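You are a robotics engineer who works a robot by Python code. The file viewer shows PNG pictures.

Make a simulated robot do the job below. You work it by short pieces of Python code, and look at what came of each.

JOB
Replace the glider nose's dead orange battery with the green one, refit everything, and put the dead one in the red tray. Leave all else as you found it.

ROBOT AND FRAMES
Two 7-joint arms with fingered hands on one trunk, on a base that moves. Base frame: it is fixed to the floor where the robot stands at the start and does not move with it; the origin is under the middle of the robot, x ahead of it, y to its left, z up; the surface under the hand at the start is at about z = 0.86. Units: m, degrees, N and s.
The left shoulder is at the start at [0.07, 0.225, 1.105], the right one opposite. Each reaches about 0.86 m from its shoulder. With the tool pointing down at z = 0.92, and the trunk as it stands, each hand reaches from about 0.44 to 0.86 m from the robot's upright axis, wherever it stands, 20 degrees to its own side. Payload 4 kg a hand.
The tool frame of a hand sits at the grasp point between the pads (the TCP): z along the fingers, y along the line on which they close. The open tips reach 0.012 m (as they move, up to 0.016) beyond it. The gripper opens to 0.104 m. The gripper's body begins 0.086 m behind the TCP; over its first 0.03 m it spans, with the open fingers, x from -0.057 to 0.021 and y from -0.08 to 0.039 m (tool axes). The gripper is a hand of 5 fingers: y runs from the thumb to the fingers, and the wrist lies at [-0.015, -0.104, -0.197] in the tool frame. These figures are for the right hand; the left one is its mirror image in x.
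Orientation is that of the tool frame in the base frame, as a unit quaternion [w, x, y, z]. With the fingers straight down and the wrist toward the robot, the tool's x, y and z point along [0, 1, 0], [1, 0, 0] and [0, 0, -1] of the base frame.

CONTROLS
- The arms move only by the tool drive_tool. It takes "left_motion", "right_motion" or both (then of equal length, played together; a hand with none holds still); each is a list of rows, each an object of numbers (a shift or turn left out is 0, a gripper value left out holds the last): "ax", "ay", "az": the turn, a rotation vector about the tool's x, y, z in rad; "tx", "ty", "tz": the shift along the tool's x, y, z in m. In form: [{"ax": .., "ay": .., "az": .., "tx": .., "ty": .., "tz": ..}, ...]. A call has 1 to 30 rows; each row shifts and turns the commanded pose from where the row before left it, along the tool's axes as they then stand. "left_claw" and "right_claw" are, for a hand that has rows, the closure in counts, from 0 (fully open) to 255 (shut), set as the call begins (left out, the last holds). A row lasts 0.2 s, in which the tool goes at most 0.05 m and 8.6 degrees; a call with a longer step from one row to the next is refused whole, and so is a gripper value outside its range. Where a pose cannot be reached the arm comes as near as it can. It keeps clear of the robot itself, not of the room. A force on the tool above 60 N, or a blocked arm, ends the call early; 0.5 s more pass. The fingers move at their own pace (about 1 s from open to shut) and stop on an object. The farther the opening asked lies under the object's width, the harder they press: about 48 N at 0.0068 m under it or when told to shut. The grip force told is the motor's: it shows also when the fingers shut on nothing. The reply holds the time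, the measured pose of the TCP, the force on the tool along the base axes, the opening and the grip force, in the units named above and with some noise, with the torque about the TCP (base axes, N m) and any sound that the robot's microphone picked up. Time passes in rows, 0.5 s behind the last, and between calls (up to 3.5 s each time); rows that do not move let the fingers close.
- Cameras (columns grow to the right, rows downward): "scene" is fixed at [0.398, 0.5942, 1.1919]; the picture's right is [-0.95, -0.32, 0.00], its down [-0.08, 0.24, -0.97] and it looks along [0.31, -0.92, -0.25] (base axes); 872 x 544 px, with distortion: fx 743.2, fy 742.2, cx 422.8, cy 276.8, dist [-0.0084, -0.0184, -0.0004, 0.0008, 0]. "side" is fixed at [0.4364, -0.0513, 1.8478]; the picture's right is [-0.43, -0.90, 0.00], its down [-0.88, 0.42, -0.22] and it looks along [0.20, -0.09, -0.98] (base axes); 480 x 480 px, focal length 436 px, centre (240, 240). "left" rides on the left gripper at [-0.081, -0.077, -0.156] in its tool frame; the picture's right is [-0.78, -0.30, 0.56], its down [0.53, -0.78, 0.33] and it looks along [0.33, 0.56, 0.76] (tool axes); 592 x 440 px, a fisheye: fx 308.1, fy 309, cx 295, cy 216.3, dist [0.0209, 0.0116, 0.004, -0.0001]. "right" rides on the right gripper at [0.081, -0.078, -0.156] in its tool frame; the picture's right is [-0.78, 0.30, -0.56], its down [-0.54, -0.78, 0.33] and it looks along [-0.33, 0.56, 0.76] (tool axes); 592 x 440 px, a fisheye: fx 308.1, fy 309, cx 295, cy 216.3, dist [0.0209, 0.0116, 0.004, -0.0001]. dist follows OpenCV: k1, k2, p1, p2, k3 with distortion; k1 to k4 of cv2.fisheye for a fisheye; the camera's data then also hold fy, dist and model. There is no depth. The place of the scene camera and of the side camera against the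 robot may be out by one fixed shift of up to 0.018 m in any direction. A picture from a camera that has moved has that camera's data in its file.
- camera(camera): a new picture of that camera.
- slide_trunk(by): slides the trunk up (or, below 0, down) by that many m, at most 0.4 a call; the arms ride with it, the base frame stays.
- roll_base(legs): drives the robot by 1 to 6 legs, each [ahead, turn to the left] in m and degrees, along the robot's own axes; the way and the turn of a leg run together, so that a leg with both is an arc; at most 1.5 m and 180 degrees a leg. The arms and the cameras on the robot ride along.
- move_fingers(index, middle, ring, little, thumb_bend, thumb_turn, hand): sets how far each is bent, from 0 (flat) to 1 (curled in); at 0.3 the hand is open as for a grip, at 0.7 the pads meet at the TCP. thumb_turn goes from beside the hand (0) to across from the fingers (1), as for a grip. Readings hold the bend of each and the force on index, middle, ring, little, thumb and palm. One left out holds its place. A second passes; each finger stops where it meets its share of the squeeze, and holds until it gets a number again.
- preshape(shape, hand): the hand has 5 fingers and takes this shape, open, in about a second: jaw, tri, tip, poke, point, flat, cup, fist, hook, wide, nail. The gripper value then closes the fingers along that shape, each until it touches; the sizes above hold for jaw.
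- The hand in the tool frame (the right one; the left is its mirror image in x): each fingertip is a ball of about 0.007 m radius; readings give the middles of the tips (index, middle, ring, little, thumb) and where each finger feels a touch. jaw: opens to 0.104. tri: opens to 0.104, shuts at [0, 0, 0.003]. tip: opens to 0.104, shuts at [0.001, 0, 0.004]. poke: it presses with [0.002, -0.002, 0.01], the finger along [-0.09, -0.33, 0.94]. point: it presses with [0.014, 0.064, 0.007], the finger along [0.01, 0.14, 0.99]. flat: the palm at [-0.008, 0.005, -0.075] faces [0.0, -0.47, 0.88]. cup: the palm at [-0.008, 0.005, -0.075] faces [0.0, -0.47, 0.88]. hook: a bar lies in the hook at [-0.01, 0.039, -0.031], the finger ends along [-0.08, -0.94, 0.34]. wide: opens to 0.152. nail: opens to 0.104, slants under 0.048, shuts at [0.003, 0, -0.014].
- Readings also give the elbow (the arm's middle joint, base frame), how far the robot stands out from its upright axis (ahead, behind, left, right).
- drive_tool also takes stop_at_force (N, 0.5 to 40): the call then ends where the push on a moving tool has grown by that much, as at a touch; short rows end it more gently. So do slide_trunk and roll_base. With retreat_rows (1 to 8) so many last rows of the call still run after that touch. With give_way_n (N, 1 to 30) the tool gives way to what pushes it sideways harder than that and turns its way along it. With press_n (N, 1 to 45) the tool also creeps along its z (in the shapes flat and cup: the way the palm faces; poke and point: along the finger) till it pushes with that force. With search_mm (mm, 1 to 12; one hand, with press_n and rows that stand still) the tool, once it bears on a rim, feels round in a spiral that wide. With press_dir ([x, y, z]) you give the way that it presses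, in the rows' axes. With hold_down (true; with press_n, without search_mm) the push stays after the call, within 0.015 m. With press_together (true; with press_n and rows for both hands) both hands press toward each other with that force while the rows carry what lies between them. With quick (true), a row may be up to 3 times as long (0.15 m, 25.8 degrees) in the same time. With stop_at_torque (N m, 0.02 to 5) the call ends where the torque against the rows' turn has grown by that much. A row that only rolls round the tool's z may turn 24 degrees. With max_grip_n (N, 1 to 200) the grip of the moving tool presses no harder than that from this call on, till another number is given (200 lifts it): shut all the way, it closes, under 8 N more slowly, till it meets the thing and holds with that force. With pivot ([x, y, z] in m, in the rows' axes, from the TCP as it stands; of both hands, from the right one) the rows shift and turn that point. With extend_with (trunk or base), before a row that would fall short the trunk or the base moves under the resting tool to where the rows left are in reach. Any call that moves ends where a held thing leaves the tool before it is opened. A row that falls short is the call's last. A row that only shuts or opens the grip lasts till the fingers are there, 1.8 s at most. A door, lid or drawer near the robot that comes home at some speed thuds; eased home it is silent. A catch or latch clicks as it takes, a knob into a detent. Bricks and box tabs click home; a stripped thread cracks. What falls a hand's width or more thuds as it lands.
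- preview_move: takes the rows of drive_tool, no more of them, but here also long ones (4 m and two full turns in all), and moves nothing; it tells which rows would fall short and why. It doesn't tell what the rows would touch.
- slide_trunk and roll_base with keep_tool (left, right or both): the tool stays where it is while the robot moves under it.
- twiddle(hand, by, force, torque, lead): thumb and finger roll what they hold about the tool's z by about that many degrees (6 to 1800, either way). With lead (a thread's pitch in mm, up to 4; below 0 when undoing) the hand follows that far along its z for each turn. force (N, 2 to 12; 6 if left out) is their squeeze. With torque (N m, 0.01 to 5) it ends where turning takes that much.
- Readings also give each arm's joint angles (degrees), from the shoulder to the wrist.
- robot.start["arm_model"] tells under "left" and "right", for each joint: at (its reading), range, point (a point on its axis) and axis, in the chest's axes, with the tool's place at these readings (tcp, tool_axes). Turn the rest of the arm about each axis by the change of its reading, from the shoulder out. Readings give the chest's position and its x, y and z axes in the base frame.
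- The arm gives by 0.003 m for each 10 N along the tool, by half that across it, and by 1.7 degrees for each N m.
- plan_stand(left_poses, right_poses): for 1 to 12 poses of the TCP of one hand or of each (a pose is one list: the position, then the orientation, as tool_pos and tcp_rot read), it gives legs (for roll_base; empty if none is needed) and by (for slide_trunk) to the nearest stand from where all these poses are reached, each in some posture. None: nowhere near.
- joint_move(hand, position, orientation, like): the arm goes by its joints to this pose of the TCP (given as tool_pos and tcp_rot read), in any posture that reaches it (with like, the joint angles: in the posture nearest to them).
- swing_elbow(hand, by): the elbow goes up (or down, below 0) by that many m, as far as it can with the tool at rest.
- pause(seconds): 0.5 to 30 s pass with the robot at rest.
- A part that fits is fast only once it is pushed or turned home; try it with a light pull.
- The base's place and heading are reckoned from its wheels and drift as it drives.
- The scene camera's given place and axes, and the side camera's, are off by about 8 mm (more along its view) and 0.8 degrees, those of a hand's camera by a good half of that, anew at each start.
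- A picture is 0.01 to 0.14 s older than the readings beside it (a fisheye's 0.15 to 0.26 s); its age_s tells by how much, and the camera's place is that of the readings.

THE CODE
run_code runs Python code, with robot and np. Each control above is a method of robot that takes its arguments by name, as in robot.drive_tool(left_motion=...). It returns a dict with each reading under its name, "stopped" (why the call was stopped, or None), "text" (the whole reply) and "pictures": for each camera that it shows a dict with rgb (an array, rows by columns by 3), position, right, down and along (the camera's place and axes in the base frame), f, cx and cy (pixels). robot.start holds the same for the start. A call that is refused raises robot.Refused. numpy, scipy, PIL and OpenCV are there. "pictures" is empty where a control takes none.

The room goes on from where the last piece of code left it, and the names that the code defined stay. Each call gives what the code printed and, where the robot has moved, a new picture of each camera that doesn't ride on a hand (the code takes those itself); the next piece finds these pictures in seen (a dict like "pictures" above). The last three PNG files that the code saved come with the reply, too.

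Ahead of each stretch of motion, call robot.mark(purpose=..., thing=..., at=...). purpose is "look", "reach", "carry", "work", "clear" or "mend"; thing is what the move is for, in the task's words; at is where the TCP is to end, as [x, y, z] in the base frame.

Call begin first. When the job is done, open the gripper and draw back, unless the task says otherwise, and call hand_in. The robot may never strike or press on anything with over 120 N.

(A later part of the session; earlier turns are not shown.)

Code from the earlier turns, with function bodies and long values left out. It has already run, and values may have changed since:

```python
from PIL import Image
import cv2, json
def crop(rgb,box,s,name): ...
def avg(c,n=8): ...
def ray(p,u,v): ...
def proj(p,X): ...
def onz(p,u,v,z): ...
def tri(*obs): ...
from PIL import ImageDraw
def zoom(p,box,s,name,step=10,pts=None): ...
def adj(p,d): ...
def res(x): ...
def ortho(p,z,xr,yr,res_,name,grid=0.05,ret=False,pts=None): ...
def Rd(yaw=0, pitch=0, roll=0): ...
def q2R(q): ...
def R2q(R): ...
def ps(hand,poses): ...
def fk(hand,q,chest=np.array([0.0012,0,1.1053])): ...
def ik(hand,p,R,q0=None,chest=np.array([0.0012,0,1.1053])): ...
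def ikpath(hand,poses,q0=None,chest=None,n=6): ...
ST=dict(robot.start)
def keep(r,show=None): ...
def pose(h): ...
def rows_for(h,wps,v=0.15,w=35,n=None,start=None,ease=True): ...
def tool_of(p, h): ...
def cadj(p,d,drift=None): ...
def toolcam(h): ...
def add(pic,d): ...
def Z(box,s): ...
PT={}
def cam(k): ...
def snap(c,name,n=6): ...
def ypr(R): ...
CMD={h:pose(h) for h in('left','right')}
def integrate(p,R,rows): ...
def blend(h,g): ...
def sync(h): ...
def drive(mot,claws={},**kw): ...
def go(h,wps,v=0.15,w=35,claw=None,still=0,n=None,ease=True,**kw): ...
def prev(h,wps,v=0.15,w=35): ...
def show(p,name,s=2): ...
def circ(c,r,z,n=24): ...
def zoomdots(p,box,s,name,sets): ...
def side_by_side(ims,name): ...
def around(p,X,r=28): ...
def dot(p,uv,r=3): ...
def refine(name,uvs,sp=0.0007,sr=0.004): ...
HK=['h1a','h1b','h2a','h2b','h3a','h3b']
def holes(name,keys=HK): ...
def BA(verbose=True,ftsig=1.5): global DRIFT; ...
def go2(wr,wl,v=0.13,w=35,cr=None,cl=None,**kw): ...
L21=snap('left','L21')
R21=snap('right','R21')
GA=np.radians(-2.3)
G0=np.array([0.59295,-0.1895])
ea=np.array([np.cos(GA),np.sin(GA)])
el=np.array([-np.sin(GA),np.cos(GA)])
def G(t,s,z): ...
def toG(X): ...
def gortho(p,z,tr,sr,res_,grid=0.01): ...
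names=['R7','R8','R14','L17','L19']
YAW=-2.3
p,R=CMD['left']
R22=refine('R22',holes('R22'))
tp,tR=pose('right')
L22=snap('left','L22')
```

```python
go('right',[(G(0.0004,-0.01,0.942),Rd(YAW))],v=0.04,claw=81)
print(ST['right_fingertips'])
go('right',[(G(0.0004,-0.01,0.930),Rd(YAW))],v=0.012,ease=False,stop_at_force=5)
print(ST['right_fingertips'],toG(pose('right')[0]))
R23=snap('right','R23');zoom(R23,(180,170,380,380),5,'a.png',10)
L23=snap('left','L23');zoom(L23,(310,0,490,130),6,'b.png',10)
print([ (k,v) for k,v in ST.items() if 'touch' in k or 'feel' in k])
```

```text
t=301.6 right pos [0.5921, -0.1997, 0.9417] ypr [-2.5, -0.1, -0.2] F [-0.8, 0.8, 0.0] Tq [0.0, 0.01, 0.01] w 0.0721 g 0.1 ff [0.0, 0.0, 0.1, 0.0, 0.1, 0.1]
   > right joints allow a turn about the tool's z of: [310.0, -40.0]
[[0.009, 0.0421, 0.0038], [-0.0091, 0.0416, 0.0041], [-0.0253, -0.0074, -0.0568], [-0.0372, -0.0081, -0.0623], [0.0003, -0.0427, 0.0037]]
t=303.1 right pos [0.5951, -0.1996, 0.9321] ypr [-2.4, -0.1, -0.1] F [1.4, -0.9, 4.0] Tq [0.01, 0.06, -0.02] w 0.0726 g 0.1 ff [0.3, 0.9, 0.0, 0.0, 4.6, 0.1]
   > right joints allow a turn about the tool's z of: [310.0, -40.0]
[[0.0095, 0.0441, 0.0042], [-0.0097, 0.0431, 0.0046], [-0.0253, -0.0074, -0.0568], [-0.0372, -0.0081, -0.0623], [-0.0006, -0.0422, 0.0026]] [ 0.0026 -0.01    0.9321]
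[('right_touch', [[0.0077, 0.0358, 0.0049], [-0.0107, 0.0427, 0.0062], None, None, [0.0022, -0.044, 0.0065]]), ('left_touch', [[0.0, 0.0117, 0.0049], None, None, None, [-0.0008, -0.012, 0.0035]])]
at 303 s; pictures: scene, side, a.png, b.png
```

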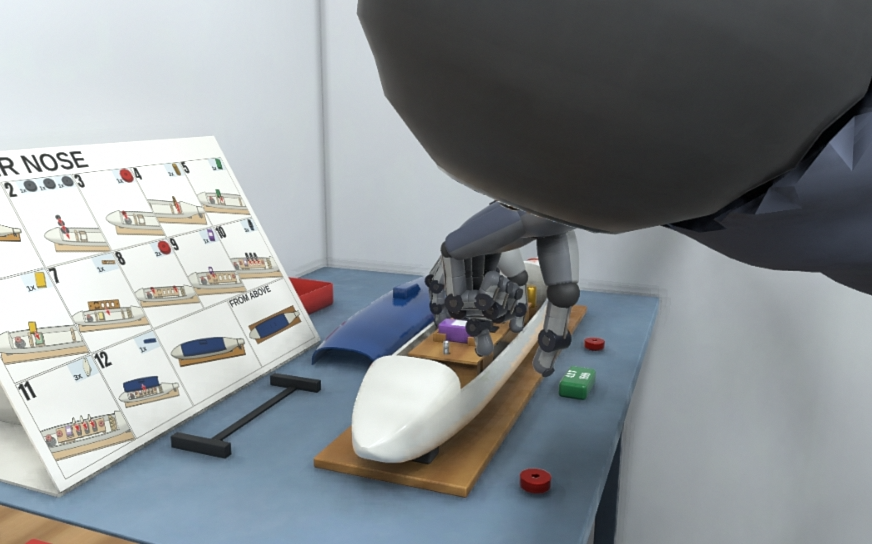

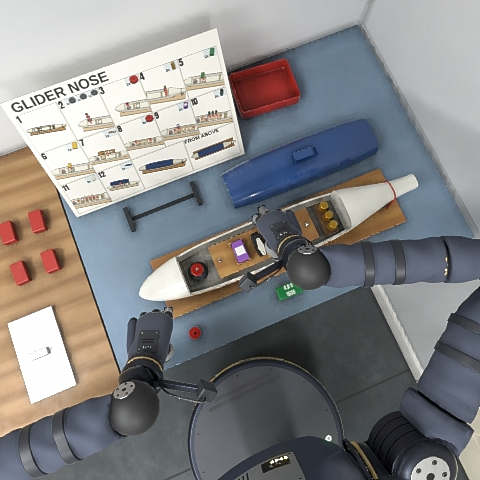

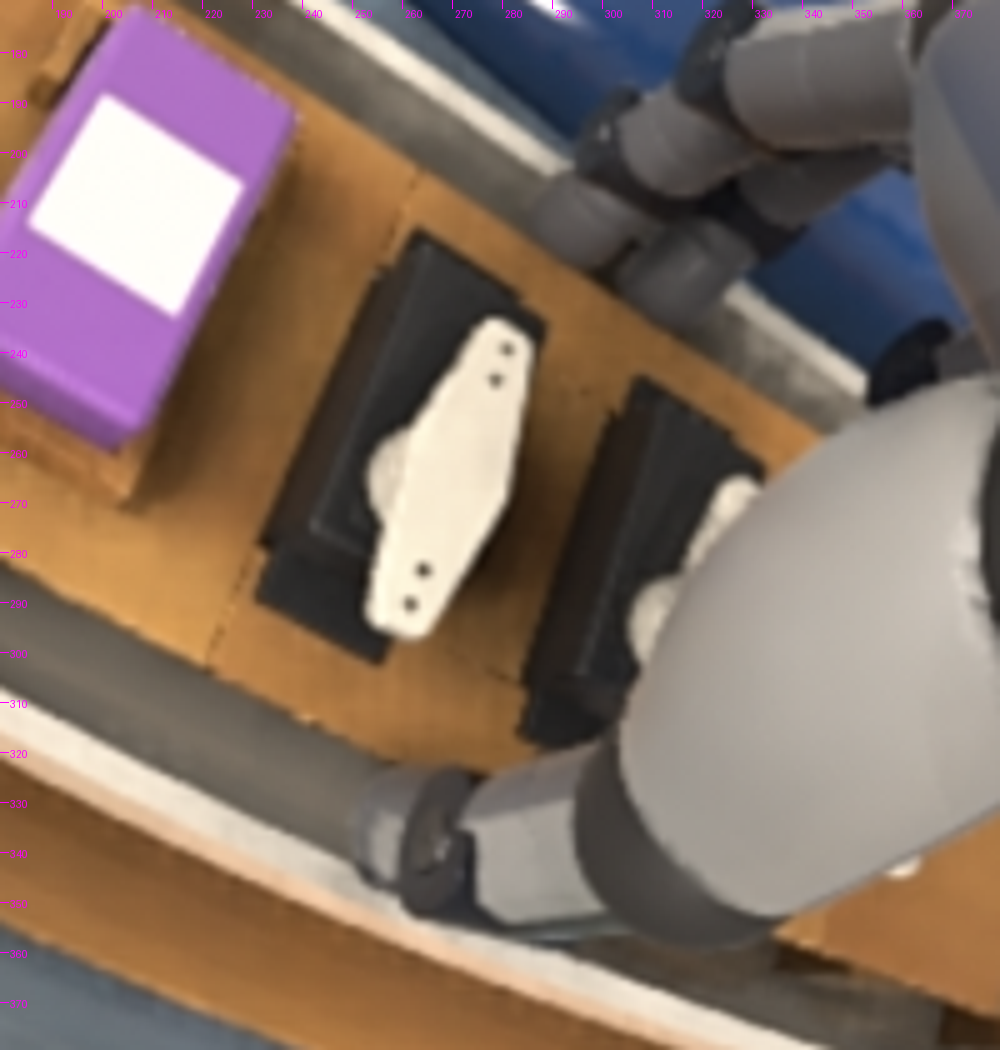

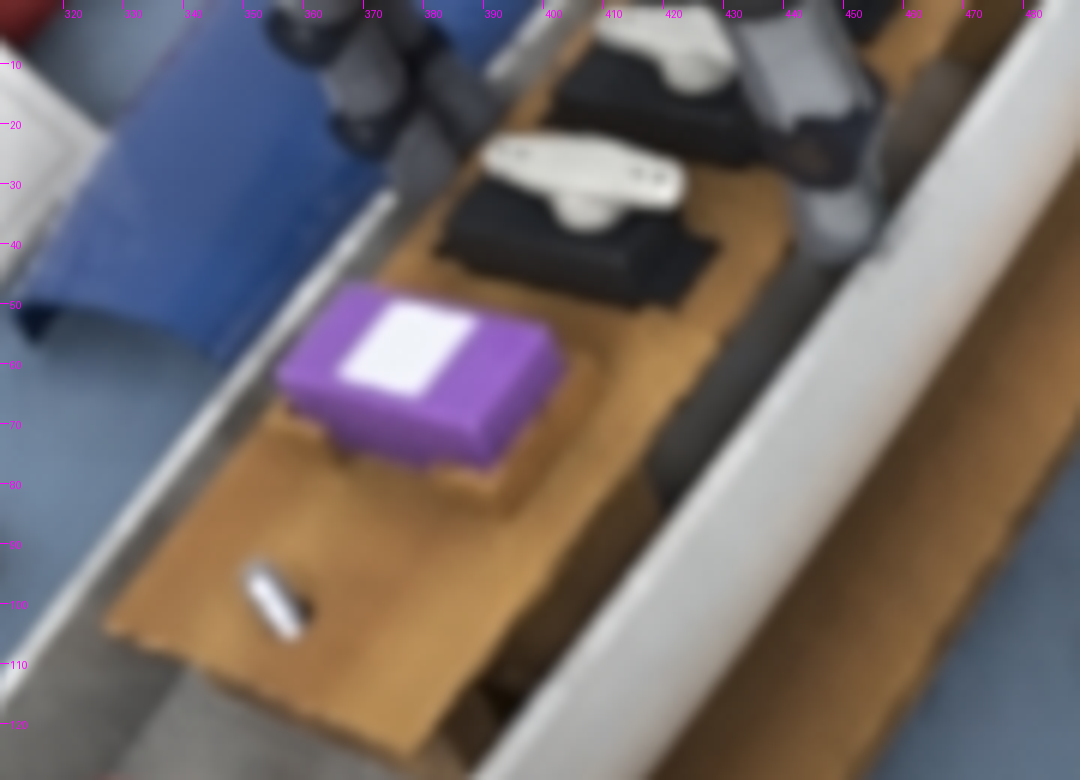

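```python
go('right',[],still=4,claw=255,max_grip_n=15)
print(ST['right_fingertips'],ST['right_touch'],toG(pose('right')[0]))
R24=snap('right','R24');zoom(R24,(180,170,380,380),5,'a.png',10)
```

```text
t=304.3 right pos [0.5931, -0.1998, 0.9316] ypr [-2.4, -0.2, -0.1] F [1.2, 0.6, 3.2] Tq [0.03, 0.1, -0.01] w 0.0673 g 15.6 ff [6.6, 7.7, 0.1, 0.0, 13.9, 0.0]
   > right joints allow a turn about the tool's z of: [310.0, -40.0]
[[0.0087, 0.0422, 0.0041], [-0.0093, 0.0422, 0.0033], [-0.0247, -0.0062, -0.0624], [-0.0361, -0.0076, -0.0664], [-0.0003, -0.0405, 0.003]] [[0.0096, 0.0379, 0.0031], [-0.0091, 0.0372, 0.0037], None, None, [0.0003, -0.0347, 0.0039]] [ 6.000e-04 -1.030e-02  9.316e-01]
at 304 s; pictures: scene, side, a.png
```

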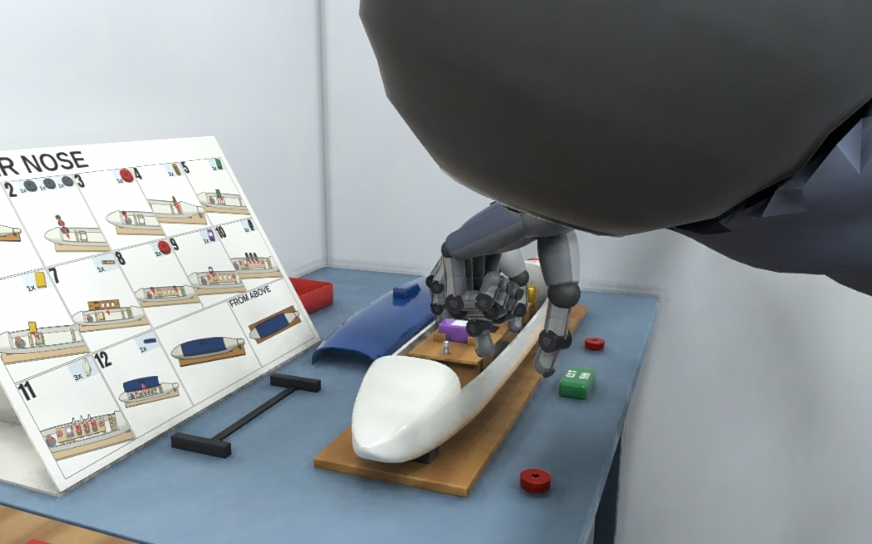

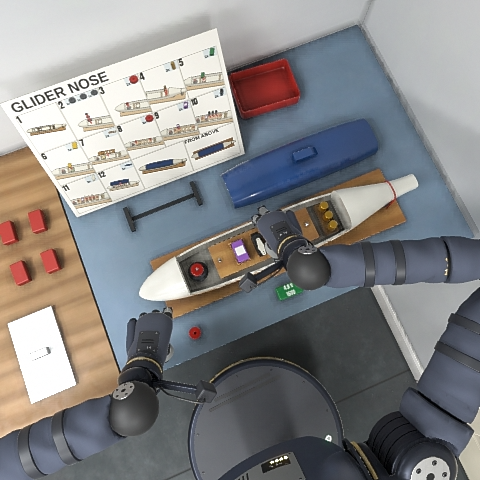

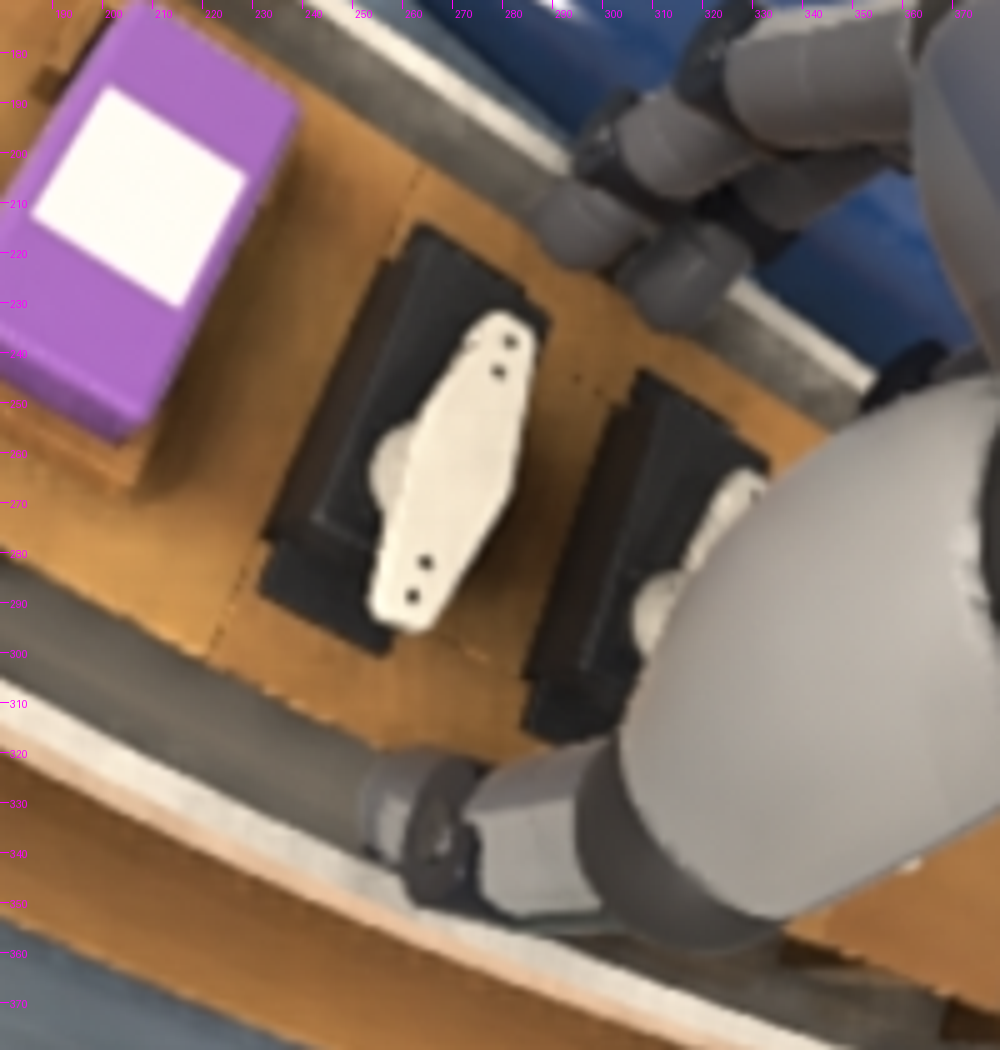

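```python
TRAY_GRIP=pose('right')
robot.mark(purpose='carry',thing='servo tray',at=[0.773,-0.023,0.88])
go('right',[(G(0.0004,-0.01,0.948),Rd(YAW))],v=0.015,still=2,stop_at_force=8)
print(ST['right_fingertips'],ST['right_touch'],toG(pose('right')[0]))
R25=snap('right','R25');show(R25,'a.png')
L25=snap('left','L25');zoom(L25,(290,0,490,160),6,'b.png',10)
def lab(p):
    g=p['rgb'].astype(int);m=(g.min(2)>200)
    return m
print(holes('R24',['h1a','h1b']))
```

```text
STOPPED: stopped in row 3 (right hand): the force on the tool changed by as much as was asked; the commanded pose now lies on the row's line, as far along as the tool got
t=305.4 right pos [0.5932, -0.1991, 0.9361] ypr [-2.6, 0.1, -0.1] F [0.9, -0.3, 4.1] Tq [-0.02, 0.01, -0.05] w 0.0531 g 14.4 ff [6.5, 8.6, 0.0, 0.0, 13.5, 0.0]
   > right joints allow a turn about the tool's z of: [310.0, -40.0]
   > stopped in row 3 (right hand): the force on the tool changed by as much as was asked; the commanded pose now lies on the row's line, as far along as the tool got
[[0.0078, 0.0345, 0.0036], [-0.0079, 0.0368, 0.0041], [-0.025, -0.0055, -0.0645], [-0.0373, -0.0059, -0.07], [0.0001, -0.0334, 0.003]] [[0.0108, 0.0362, 0.0117], [-0.0072, 0.0365, 0.0111], None, None, [-0.0037, -0.0355, 0.011]] [ 6.000e-04 -9.600e-03  9.361e-01]
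{'h1a': (np.float64(281.70616230744054), np.float64(238.02544677346268)), 'h1b': (np.float64(262.02729726331506), np.float64(288.9105581845762))}
at 305 s; pictures: scene, side, a.png, b.png
```

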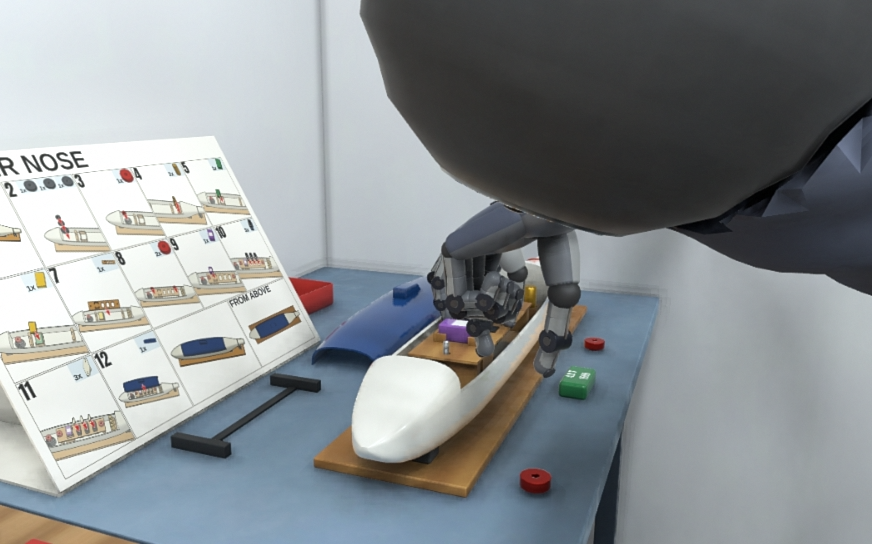

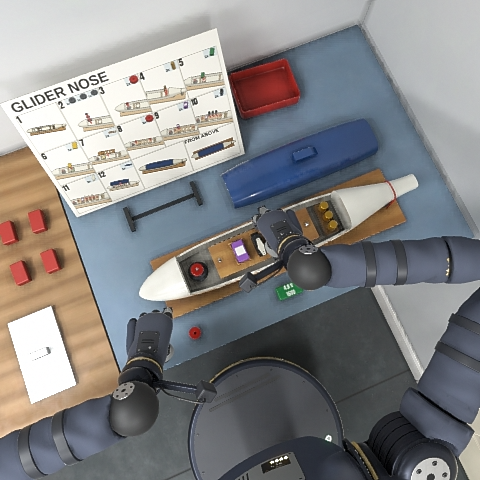

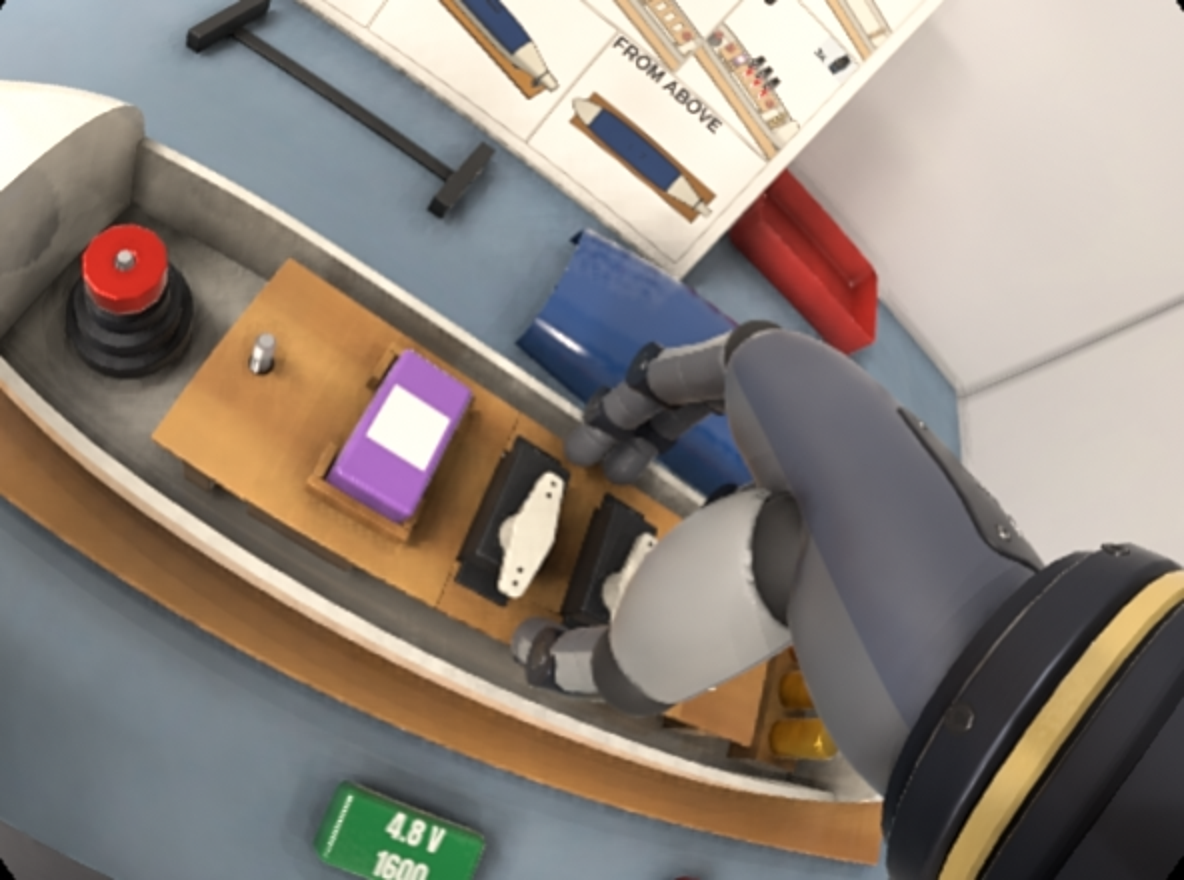

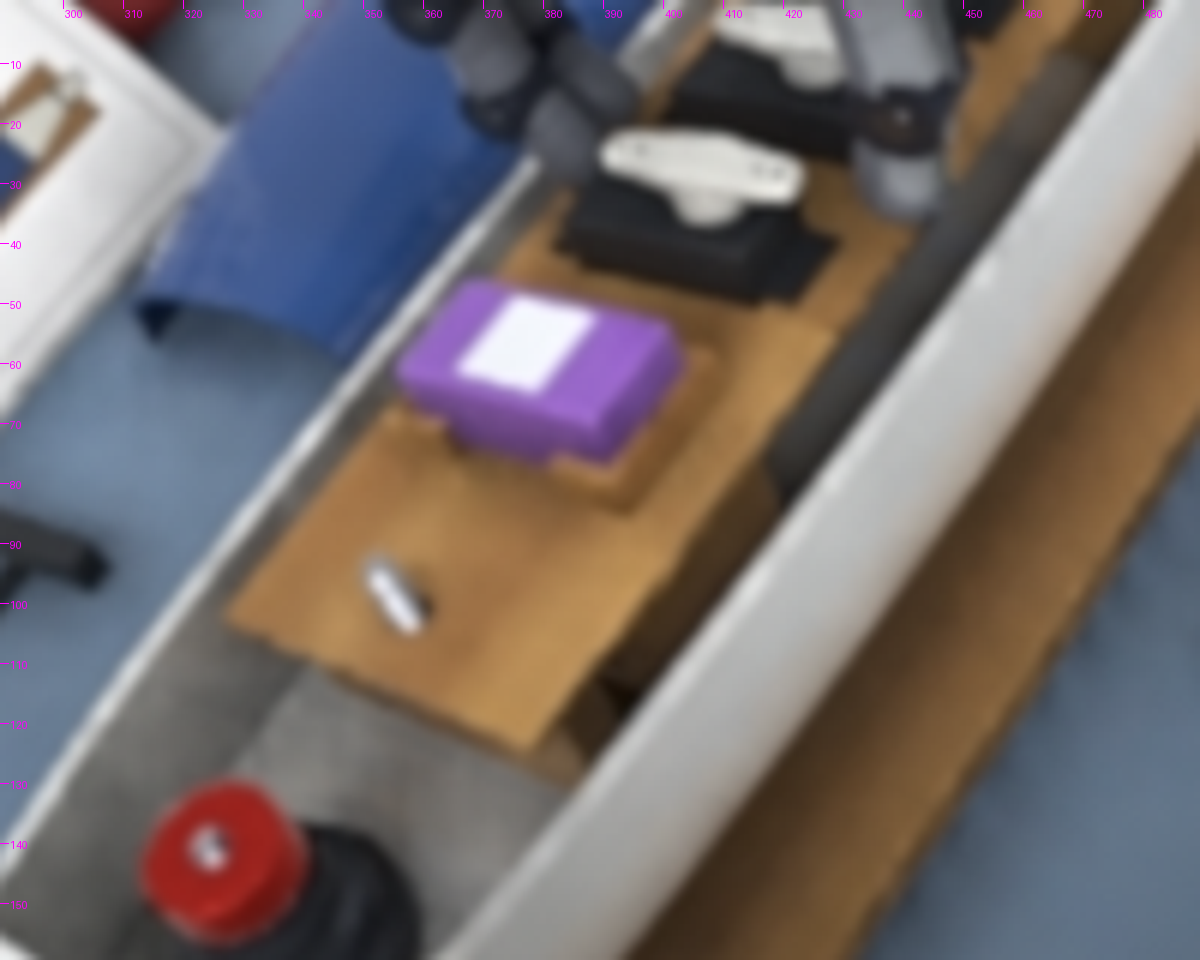

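```python
S25=snap('scene','S25')
tp,tR=pose('left');ftl=tp+np.array(ST['left_fingertips'])@tR.T
zoom(S25,(420,260,600,390),8,'a.png',10,pts=proj(S25,ftl))
zoom(R25,(60,120,260,320),6,'b.png',10)
zoom(cam('S17'),(395,275,495,335),12,'c.png',10)
```

```text
at 305 s; pictures: a.png, b.png, c.png
```

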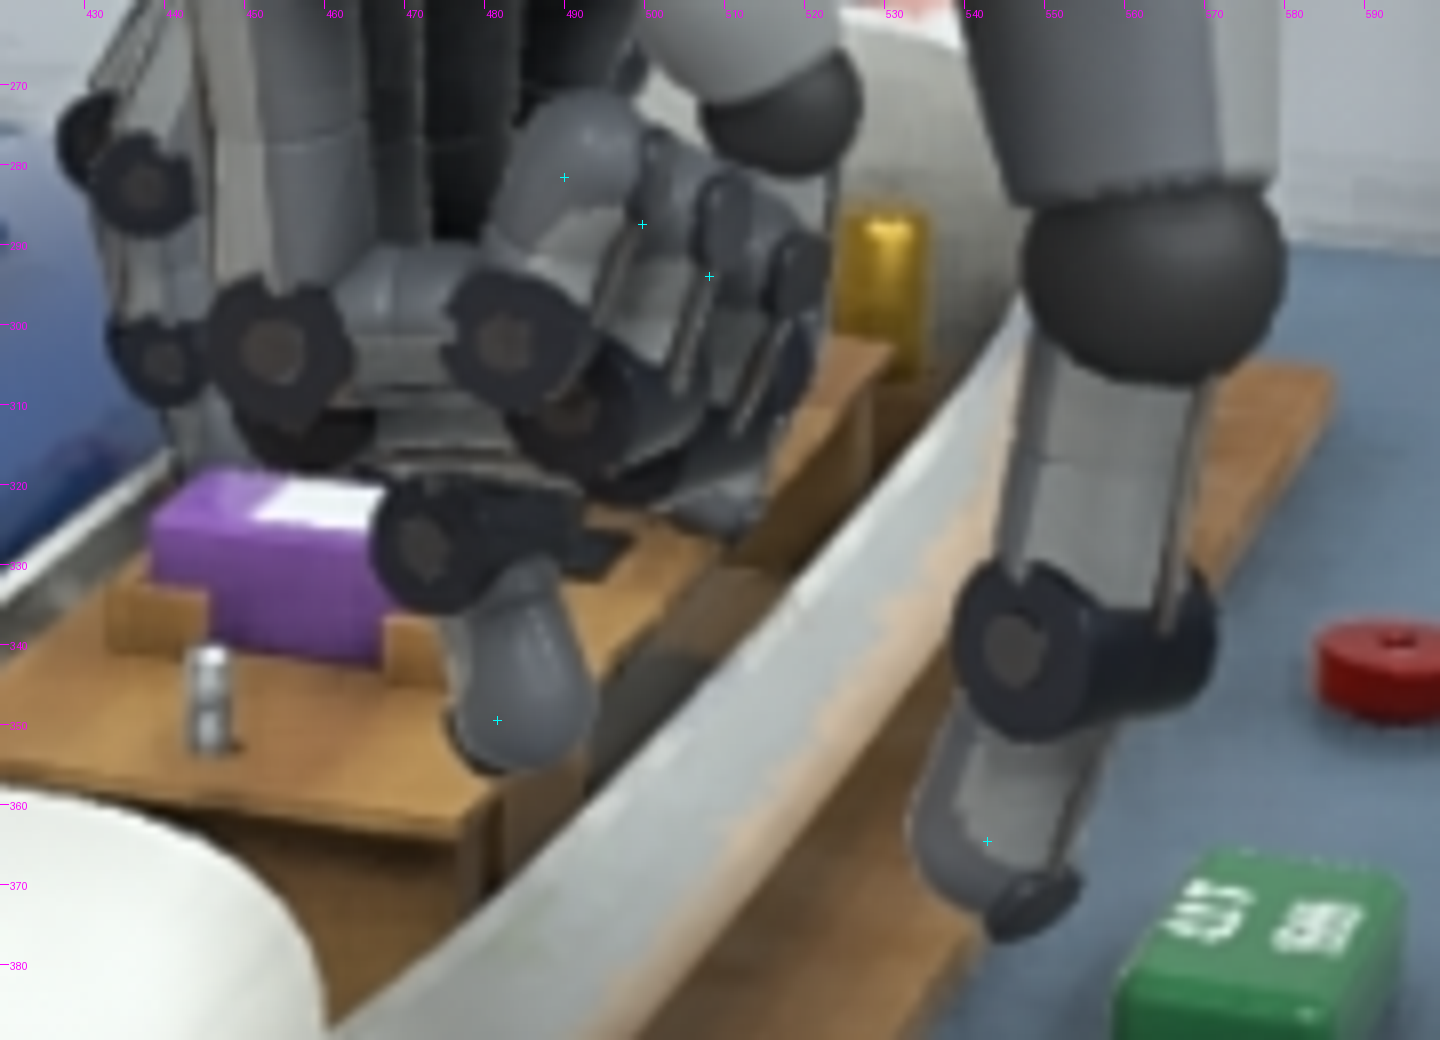

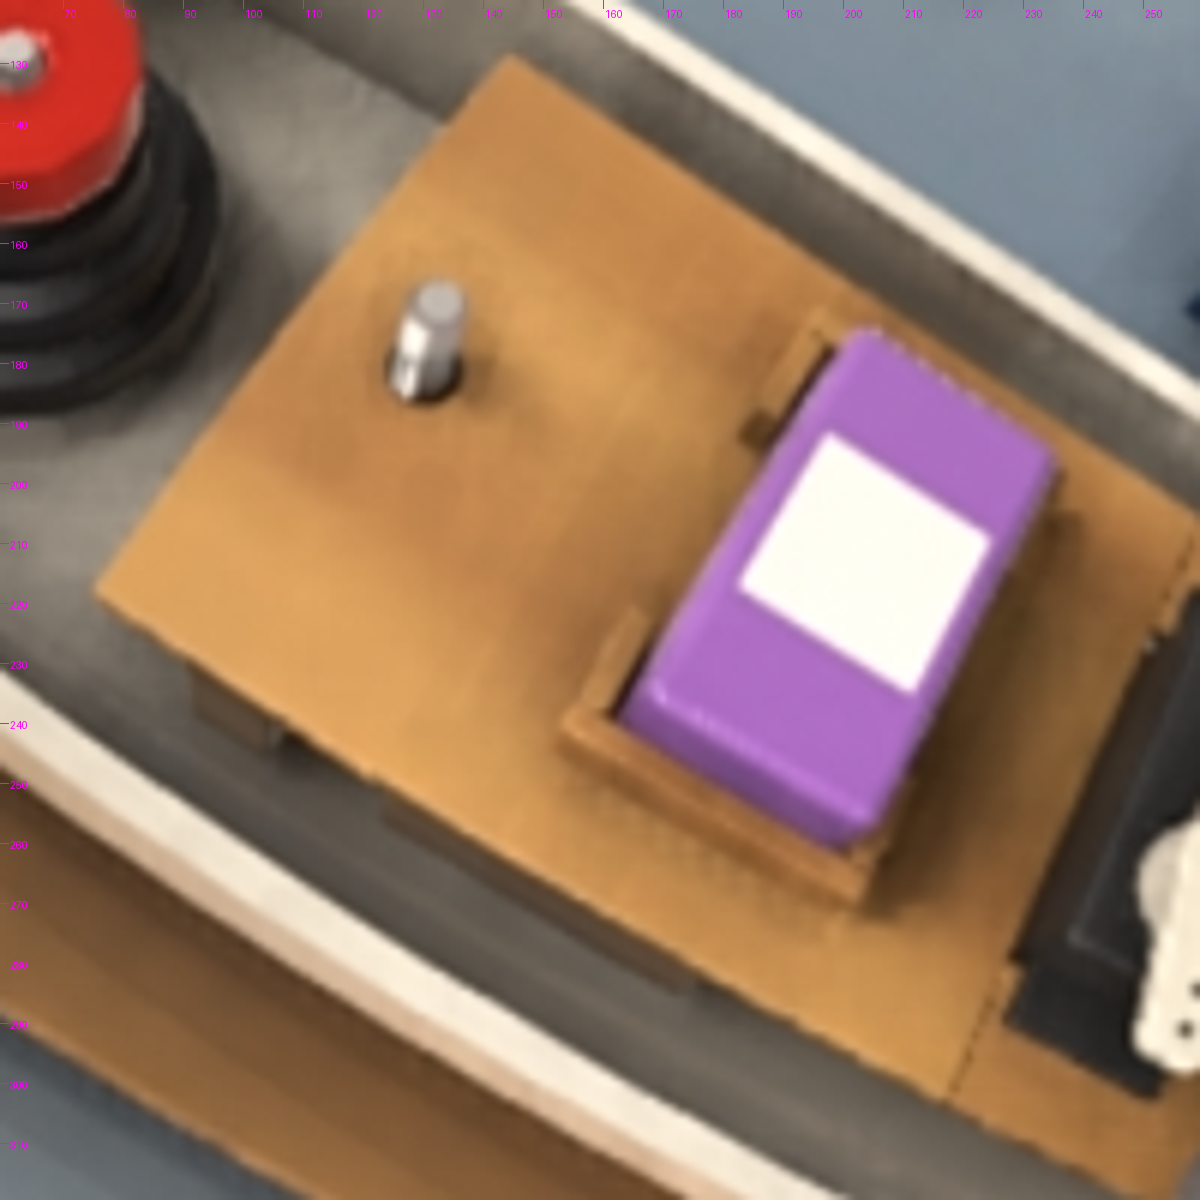

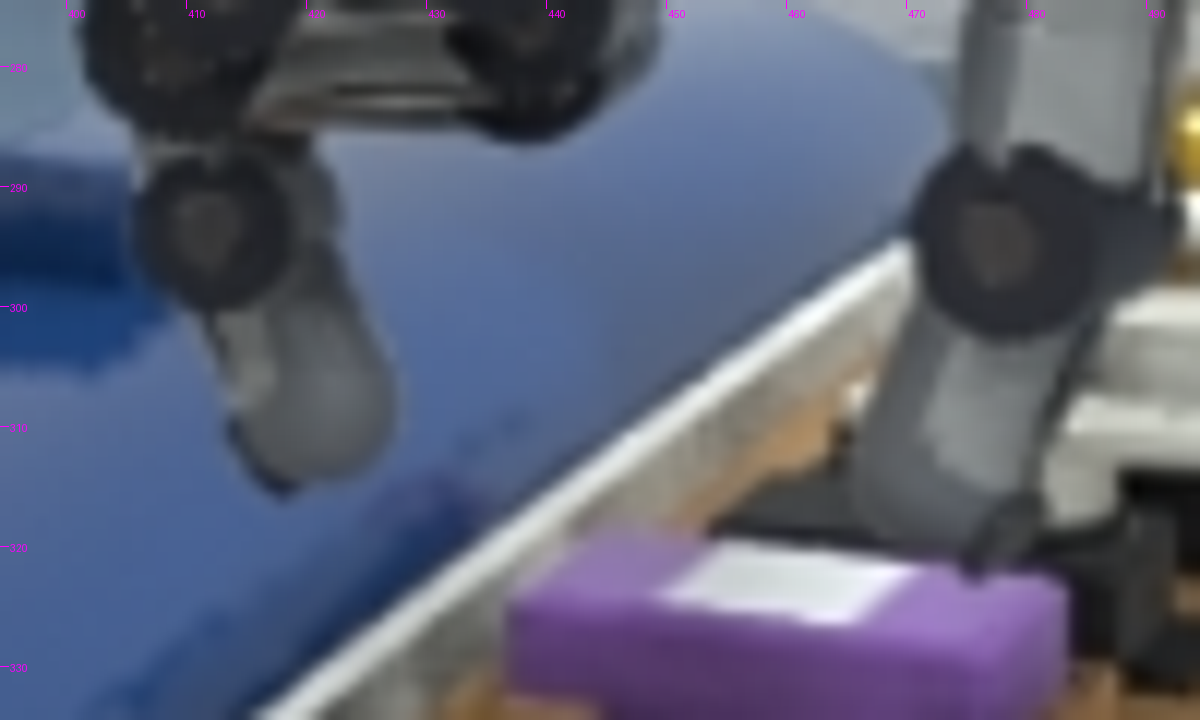

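```python
robot.mark(purpose='mend',thing='servo tray',at=list(G(0,-0.01,0.929)))
go('right',[(G(0.0004,-0.01,0.9365),Rd(YAW))],n=2,claw=84)
print(ST['right_fingertips'],ST['right_touch'])
go('right',[(G(0.0004,-0.01,0.9265),Rd(YAW))],v=0.012,still=2)
print(ST['right_fingertips'],ST['right_touch'],toG(pose('right')[0]))
```

```text
t=306.7 right pos [0.5924, -0.2009, 0.9359] ypr [-1.9, -0.2, 0.2] F [-0.2, 0.1, -0.1] Tq [-0.02, 0.02, 0.0] w 0.0719 g 0.1 ff [0.0, 0.1, 0.0, 0.0, 0.1, 0.0]
   > right joints allow a turn about the tool's z of: [310.0, -40.0]
[[0.0086, 0.0426, 0.0046], [-0.009, 0.0422, 0.0042], [-0.0253, -0.0066, -0.0592], [-0.037, -0.0077, -0.0645], [0.0002, -0.0437, 0.0031]] [[0.0108, 0.0362, 0.0117], [-0.0072, 0.0365, 0.0111], None, None, [-0.0037, -0.0355, 0.011]]
t=308.8 right pos [0.5944, -0.199, 0.9305] ypr [-2.1, 0.2, 0.2] F [2.6, 0.0, 6.3] Tq [-0.02, 0.24, 0.02] w 0.0677 g 0.1 ff [0.6, 3.3, 0.0, 0.1, 9.5, 0.1]
   > right joints allow a turn about the tool's z of: [310.0, -40.0]
[[0.0088, 0.0421, 0.0041], [-0.0085, 0.0414, 0.0037], [-0.0248, -0.0069, -0.0559], [-0.0362, -0.0076, -0.0616], [0.0003, -0.0423, 0.003]] [[0.0084, 0.0379, 0.0042], [-0.0092, 0.0425, 0.0046], None, None, [0.0018, -0.0444, 0.0044]] [ 0.0018 -0.0094  0.9305]
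at 309 s; pictures: scene, side
```

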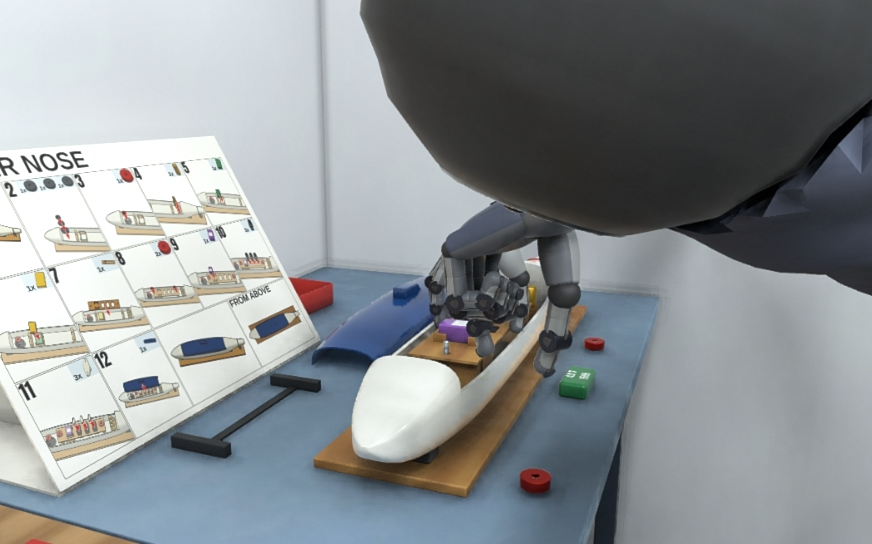

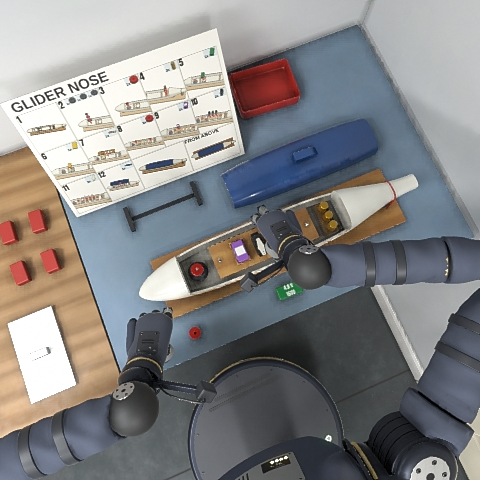

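```python
p,R=CMD['right']
go('right',[(p+[0.0005,0,-0.003],None)],n=3,still=2,claw=255,max_grip_n=6)
print(ST['right_fingertips'],ST['right_touch'],toG(pose('right')[0]))
go('right',[],still=4,claw=255,max_grip_n=30)
print(ST['right_fingertips'],ST['right_touch'],toG(pose('right')[0]),toG(CMD['right'][0]))
```

```text
t=310.0 right pos [0.5935, -0.2, 0.9292] ypr [-1.9, 0.5, 0.3] F [-0.2, -1.5, 10.3] Tq [-0.02, 0.02, 0.02] w 0.0665 g 6.2 ff [2.6, 8.0, 0.0, 0.0, 12.7, 0.0]
   > right joints allow a turn about the tool's z of: [310.0, -40.0]
[[0.0093, 0.0404, 0.0034], [-0.0085, 0.0414, 0.0037], [-0.0251, -0.0077, -0.0625], [-0.0359, -0.0065, -0.0681], [0.0003, -0.0423, 0.003]] [[0.0092, 0.0356, 0.0041], [-0.0088, 0.0405, 0.0038], None, None, [0.0006, -0.0418, 0.0021]] [ 0.001  -0.0105  0.9292]
t=310.9 right pos [0.5937, -0.1993, 0.9289] ypr [-1.9, 0.2, 0.1] F [-0.4, -0.3, 8.2] Tq [0.0, 0.03, 0.06] w 0.06 g 29.8 ff [14.7, 15.7, 0.2, 0.0, 30.3, 0.0]
   > right joints allow a turn about the tool's z of: [310.0, -40.0]
[[0.0085, 0.0399, 0.0043], [-0.0083, 0.0408, 0.0036], [-0.0249, -0.0048, -0.0643], [-0.0368, -0.0051, -0.0704], [-0.0001, -0.0405, 0.0026]] [[0.0082, 0.0361, 0.0041], [-0.0096, 0.0376, 0.0033], None, None, [-0.0001, -0.0366, 0.0033]] [ 0.0011 -0.0098  0.9289] [ 9.000e-04 -1.000e-02  9.235e-01]
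at 311 s; pictures: scene, side
```

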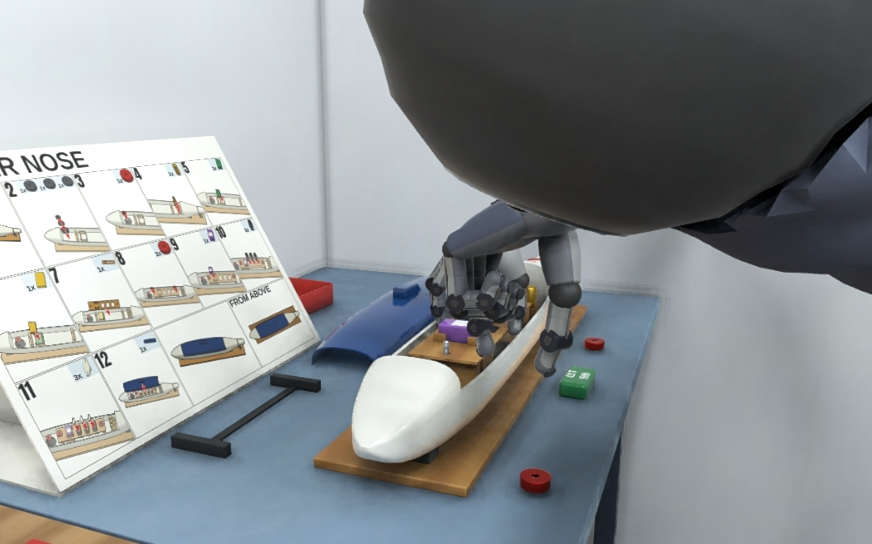

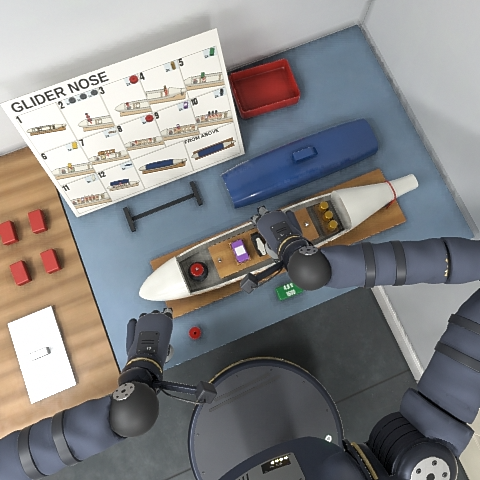

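```python
R26=snap('right','R26');h0=holes('R26',['h1a','h1b']);print(h0)
TRAY_GRIP=pose('right')
robot.mark(purpose='carry',thing='servo tray',at=[0.773,-0.023,0.878])
def inhand():
    p=avg('right',2);return {k:np.round(np.array(dot(p,v,4)[0])-v,1).tolist() for k,v in h0.items()}
p,R=CMD['right']
go('right',[(p+[0,0,0.009],None)],v=0.012,still=2)
print(ST['right_fingertips'],ST['right_touch'],inhand())
R27=snap('right','R27');zoom(R27,(60,120,380,380),4,'a.png',10)
```

```text
{'h1a': (np.float64(283.83637457447526), np.float64(237.24544356205752)), 'h1b': (np.float64(264.12311782164306), np.float64(288.9039029933555))}
t=312.5 right pos [0.5924, -0.1989, 0.9319] ypr [-2.1, -0.0, 0.3] F [-0.7, 0.2, -1.5] Tq [0.01, -0.01, 0.01] w 0.0588 g 29.7 ff [14.9, 14.2, 0.1, 0.0, 29.2, 0.1]
   > right joints allow a turn about the tool's z of: [310.0, -40.0]
[[0.0082, 0.0414, 0.0042], [-0.009, 0.0414, 0.0042], [-0.0249, -0.0048, -0.0643], [-0.0368, -0.0051, -0.0704], [-0.0001, -0.0405, 0.0026]] [[0.008, 0.0371, 0.0039], [-0.0098, 0.0373, 0.0037], None, None, [0.0003, -0.0354, 0.0029]] {'h1a': [0.1, 0.6], 'h1b': [-0.0, -0.0]}
at 313 s; pictures: scene, side, a.png
```

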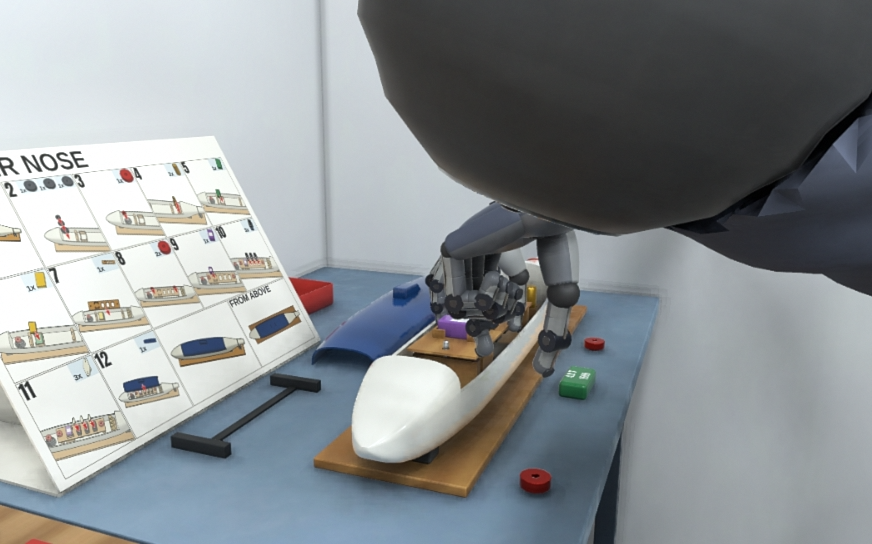

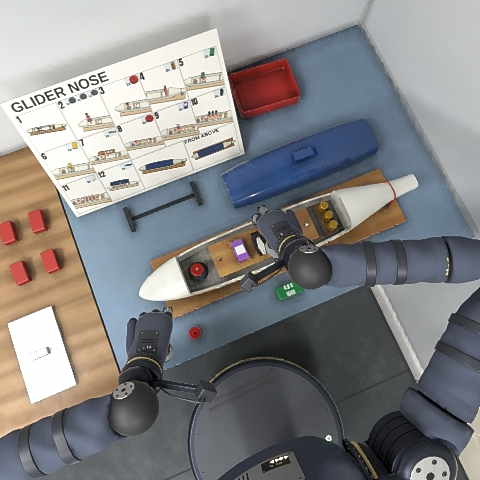

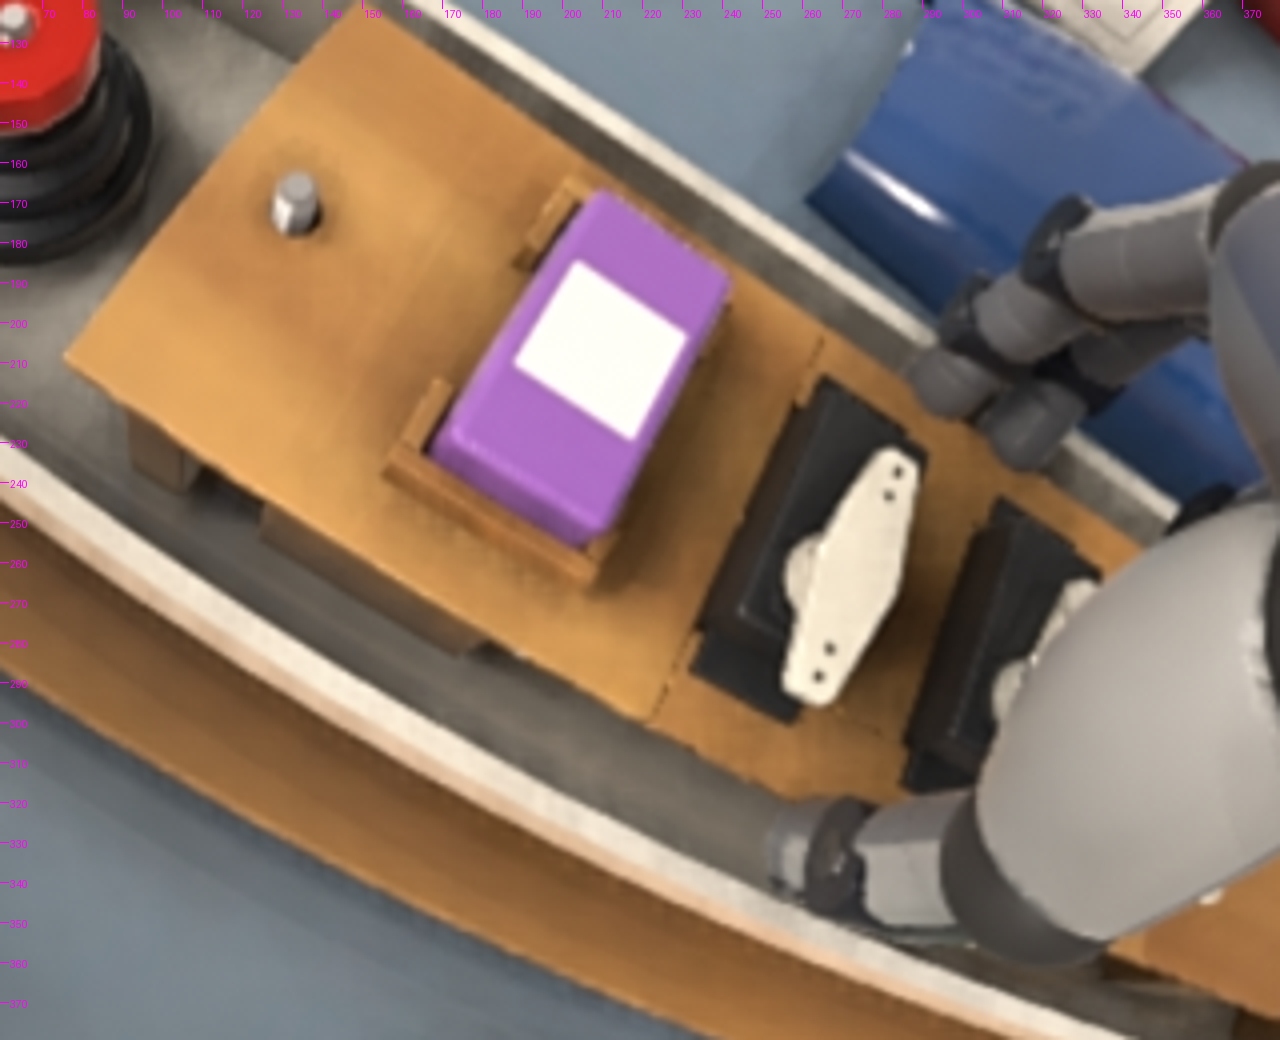

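```python
p,R=CMD['right']
go('right',[(p+[0,0,0.016],None)],v=0.015,still=0)
print(ST['right_fingertips'],ST['right_touch'],inhand())
R28=snap('right','R28');show(R28,'a.png')
L28=snap('left','L28');zoom(L28,(290,0,490,160),6,'b.png',10)
```

```text
t=314.2 right pos [0.594, -0.1995, 0.9487] ypr [-2.1, -0.1, 0.4] F [-0.2, 0.8, -2.7] Tq [0.06, -0.01, -0.01] w 0.0586 g 30.4 ff [14.5, 14.6, 0.0, 0.1, 29.3, 0.1]
   > right joints allow a turn about the tool's z of: [310.0, -40.0]
[[0.0082, 0.0414, 0.0042], [-0.009, 0.0414, 0.0042], [-0.025, -0.0029, -0.0662], [-0.0368, -0.0051, -0.0704], [-0.0001, -0.0405, 0.0026]] [[0.0079, 0.0373, 0.0047], [-0.0089, 0.0367, 0.0036], None, None, [0.0001, -0.0349, 0.0025]] {'h1a': [3.3, 1.6], 'h1b': [3.9, 1.0]}
at 314 s; pictures: scene, side, a.png, b.png
```

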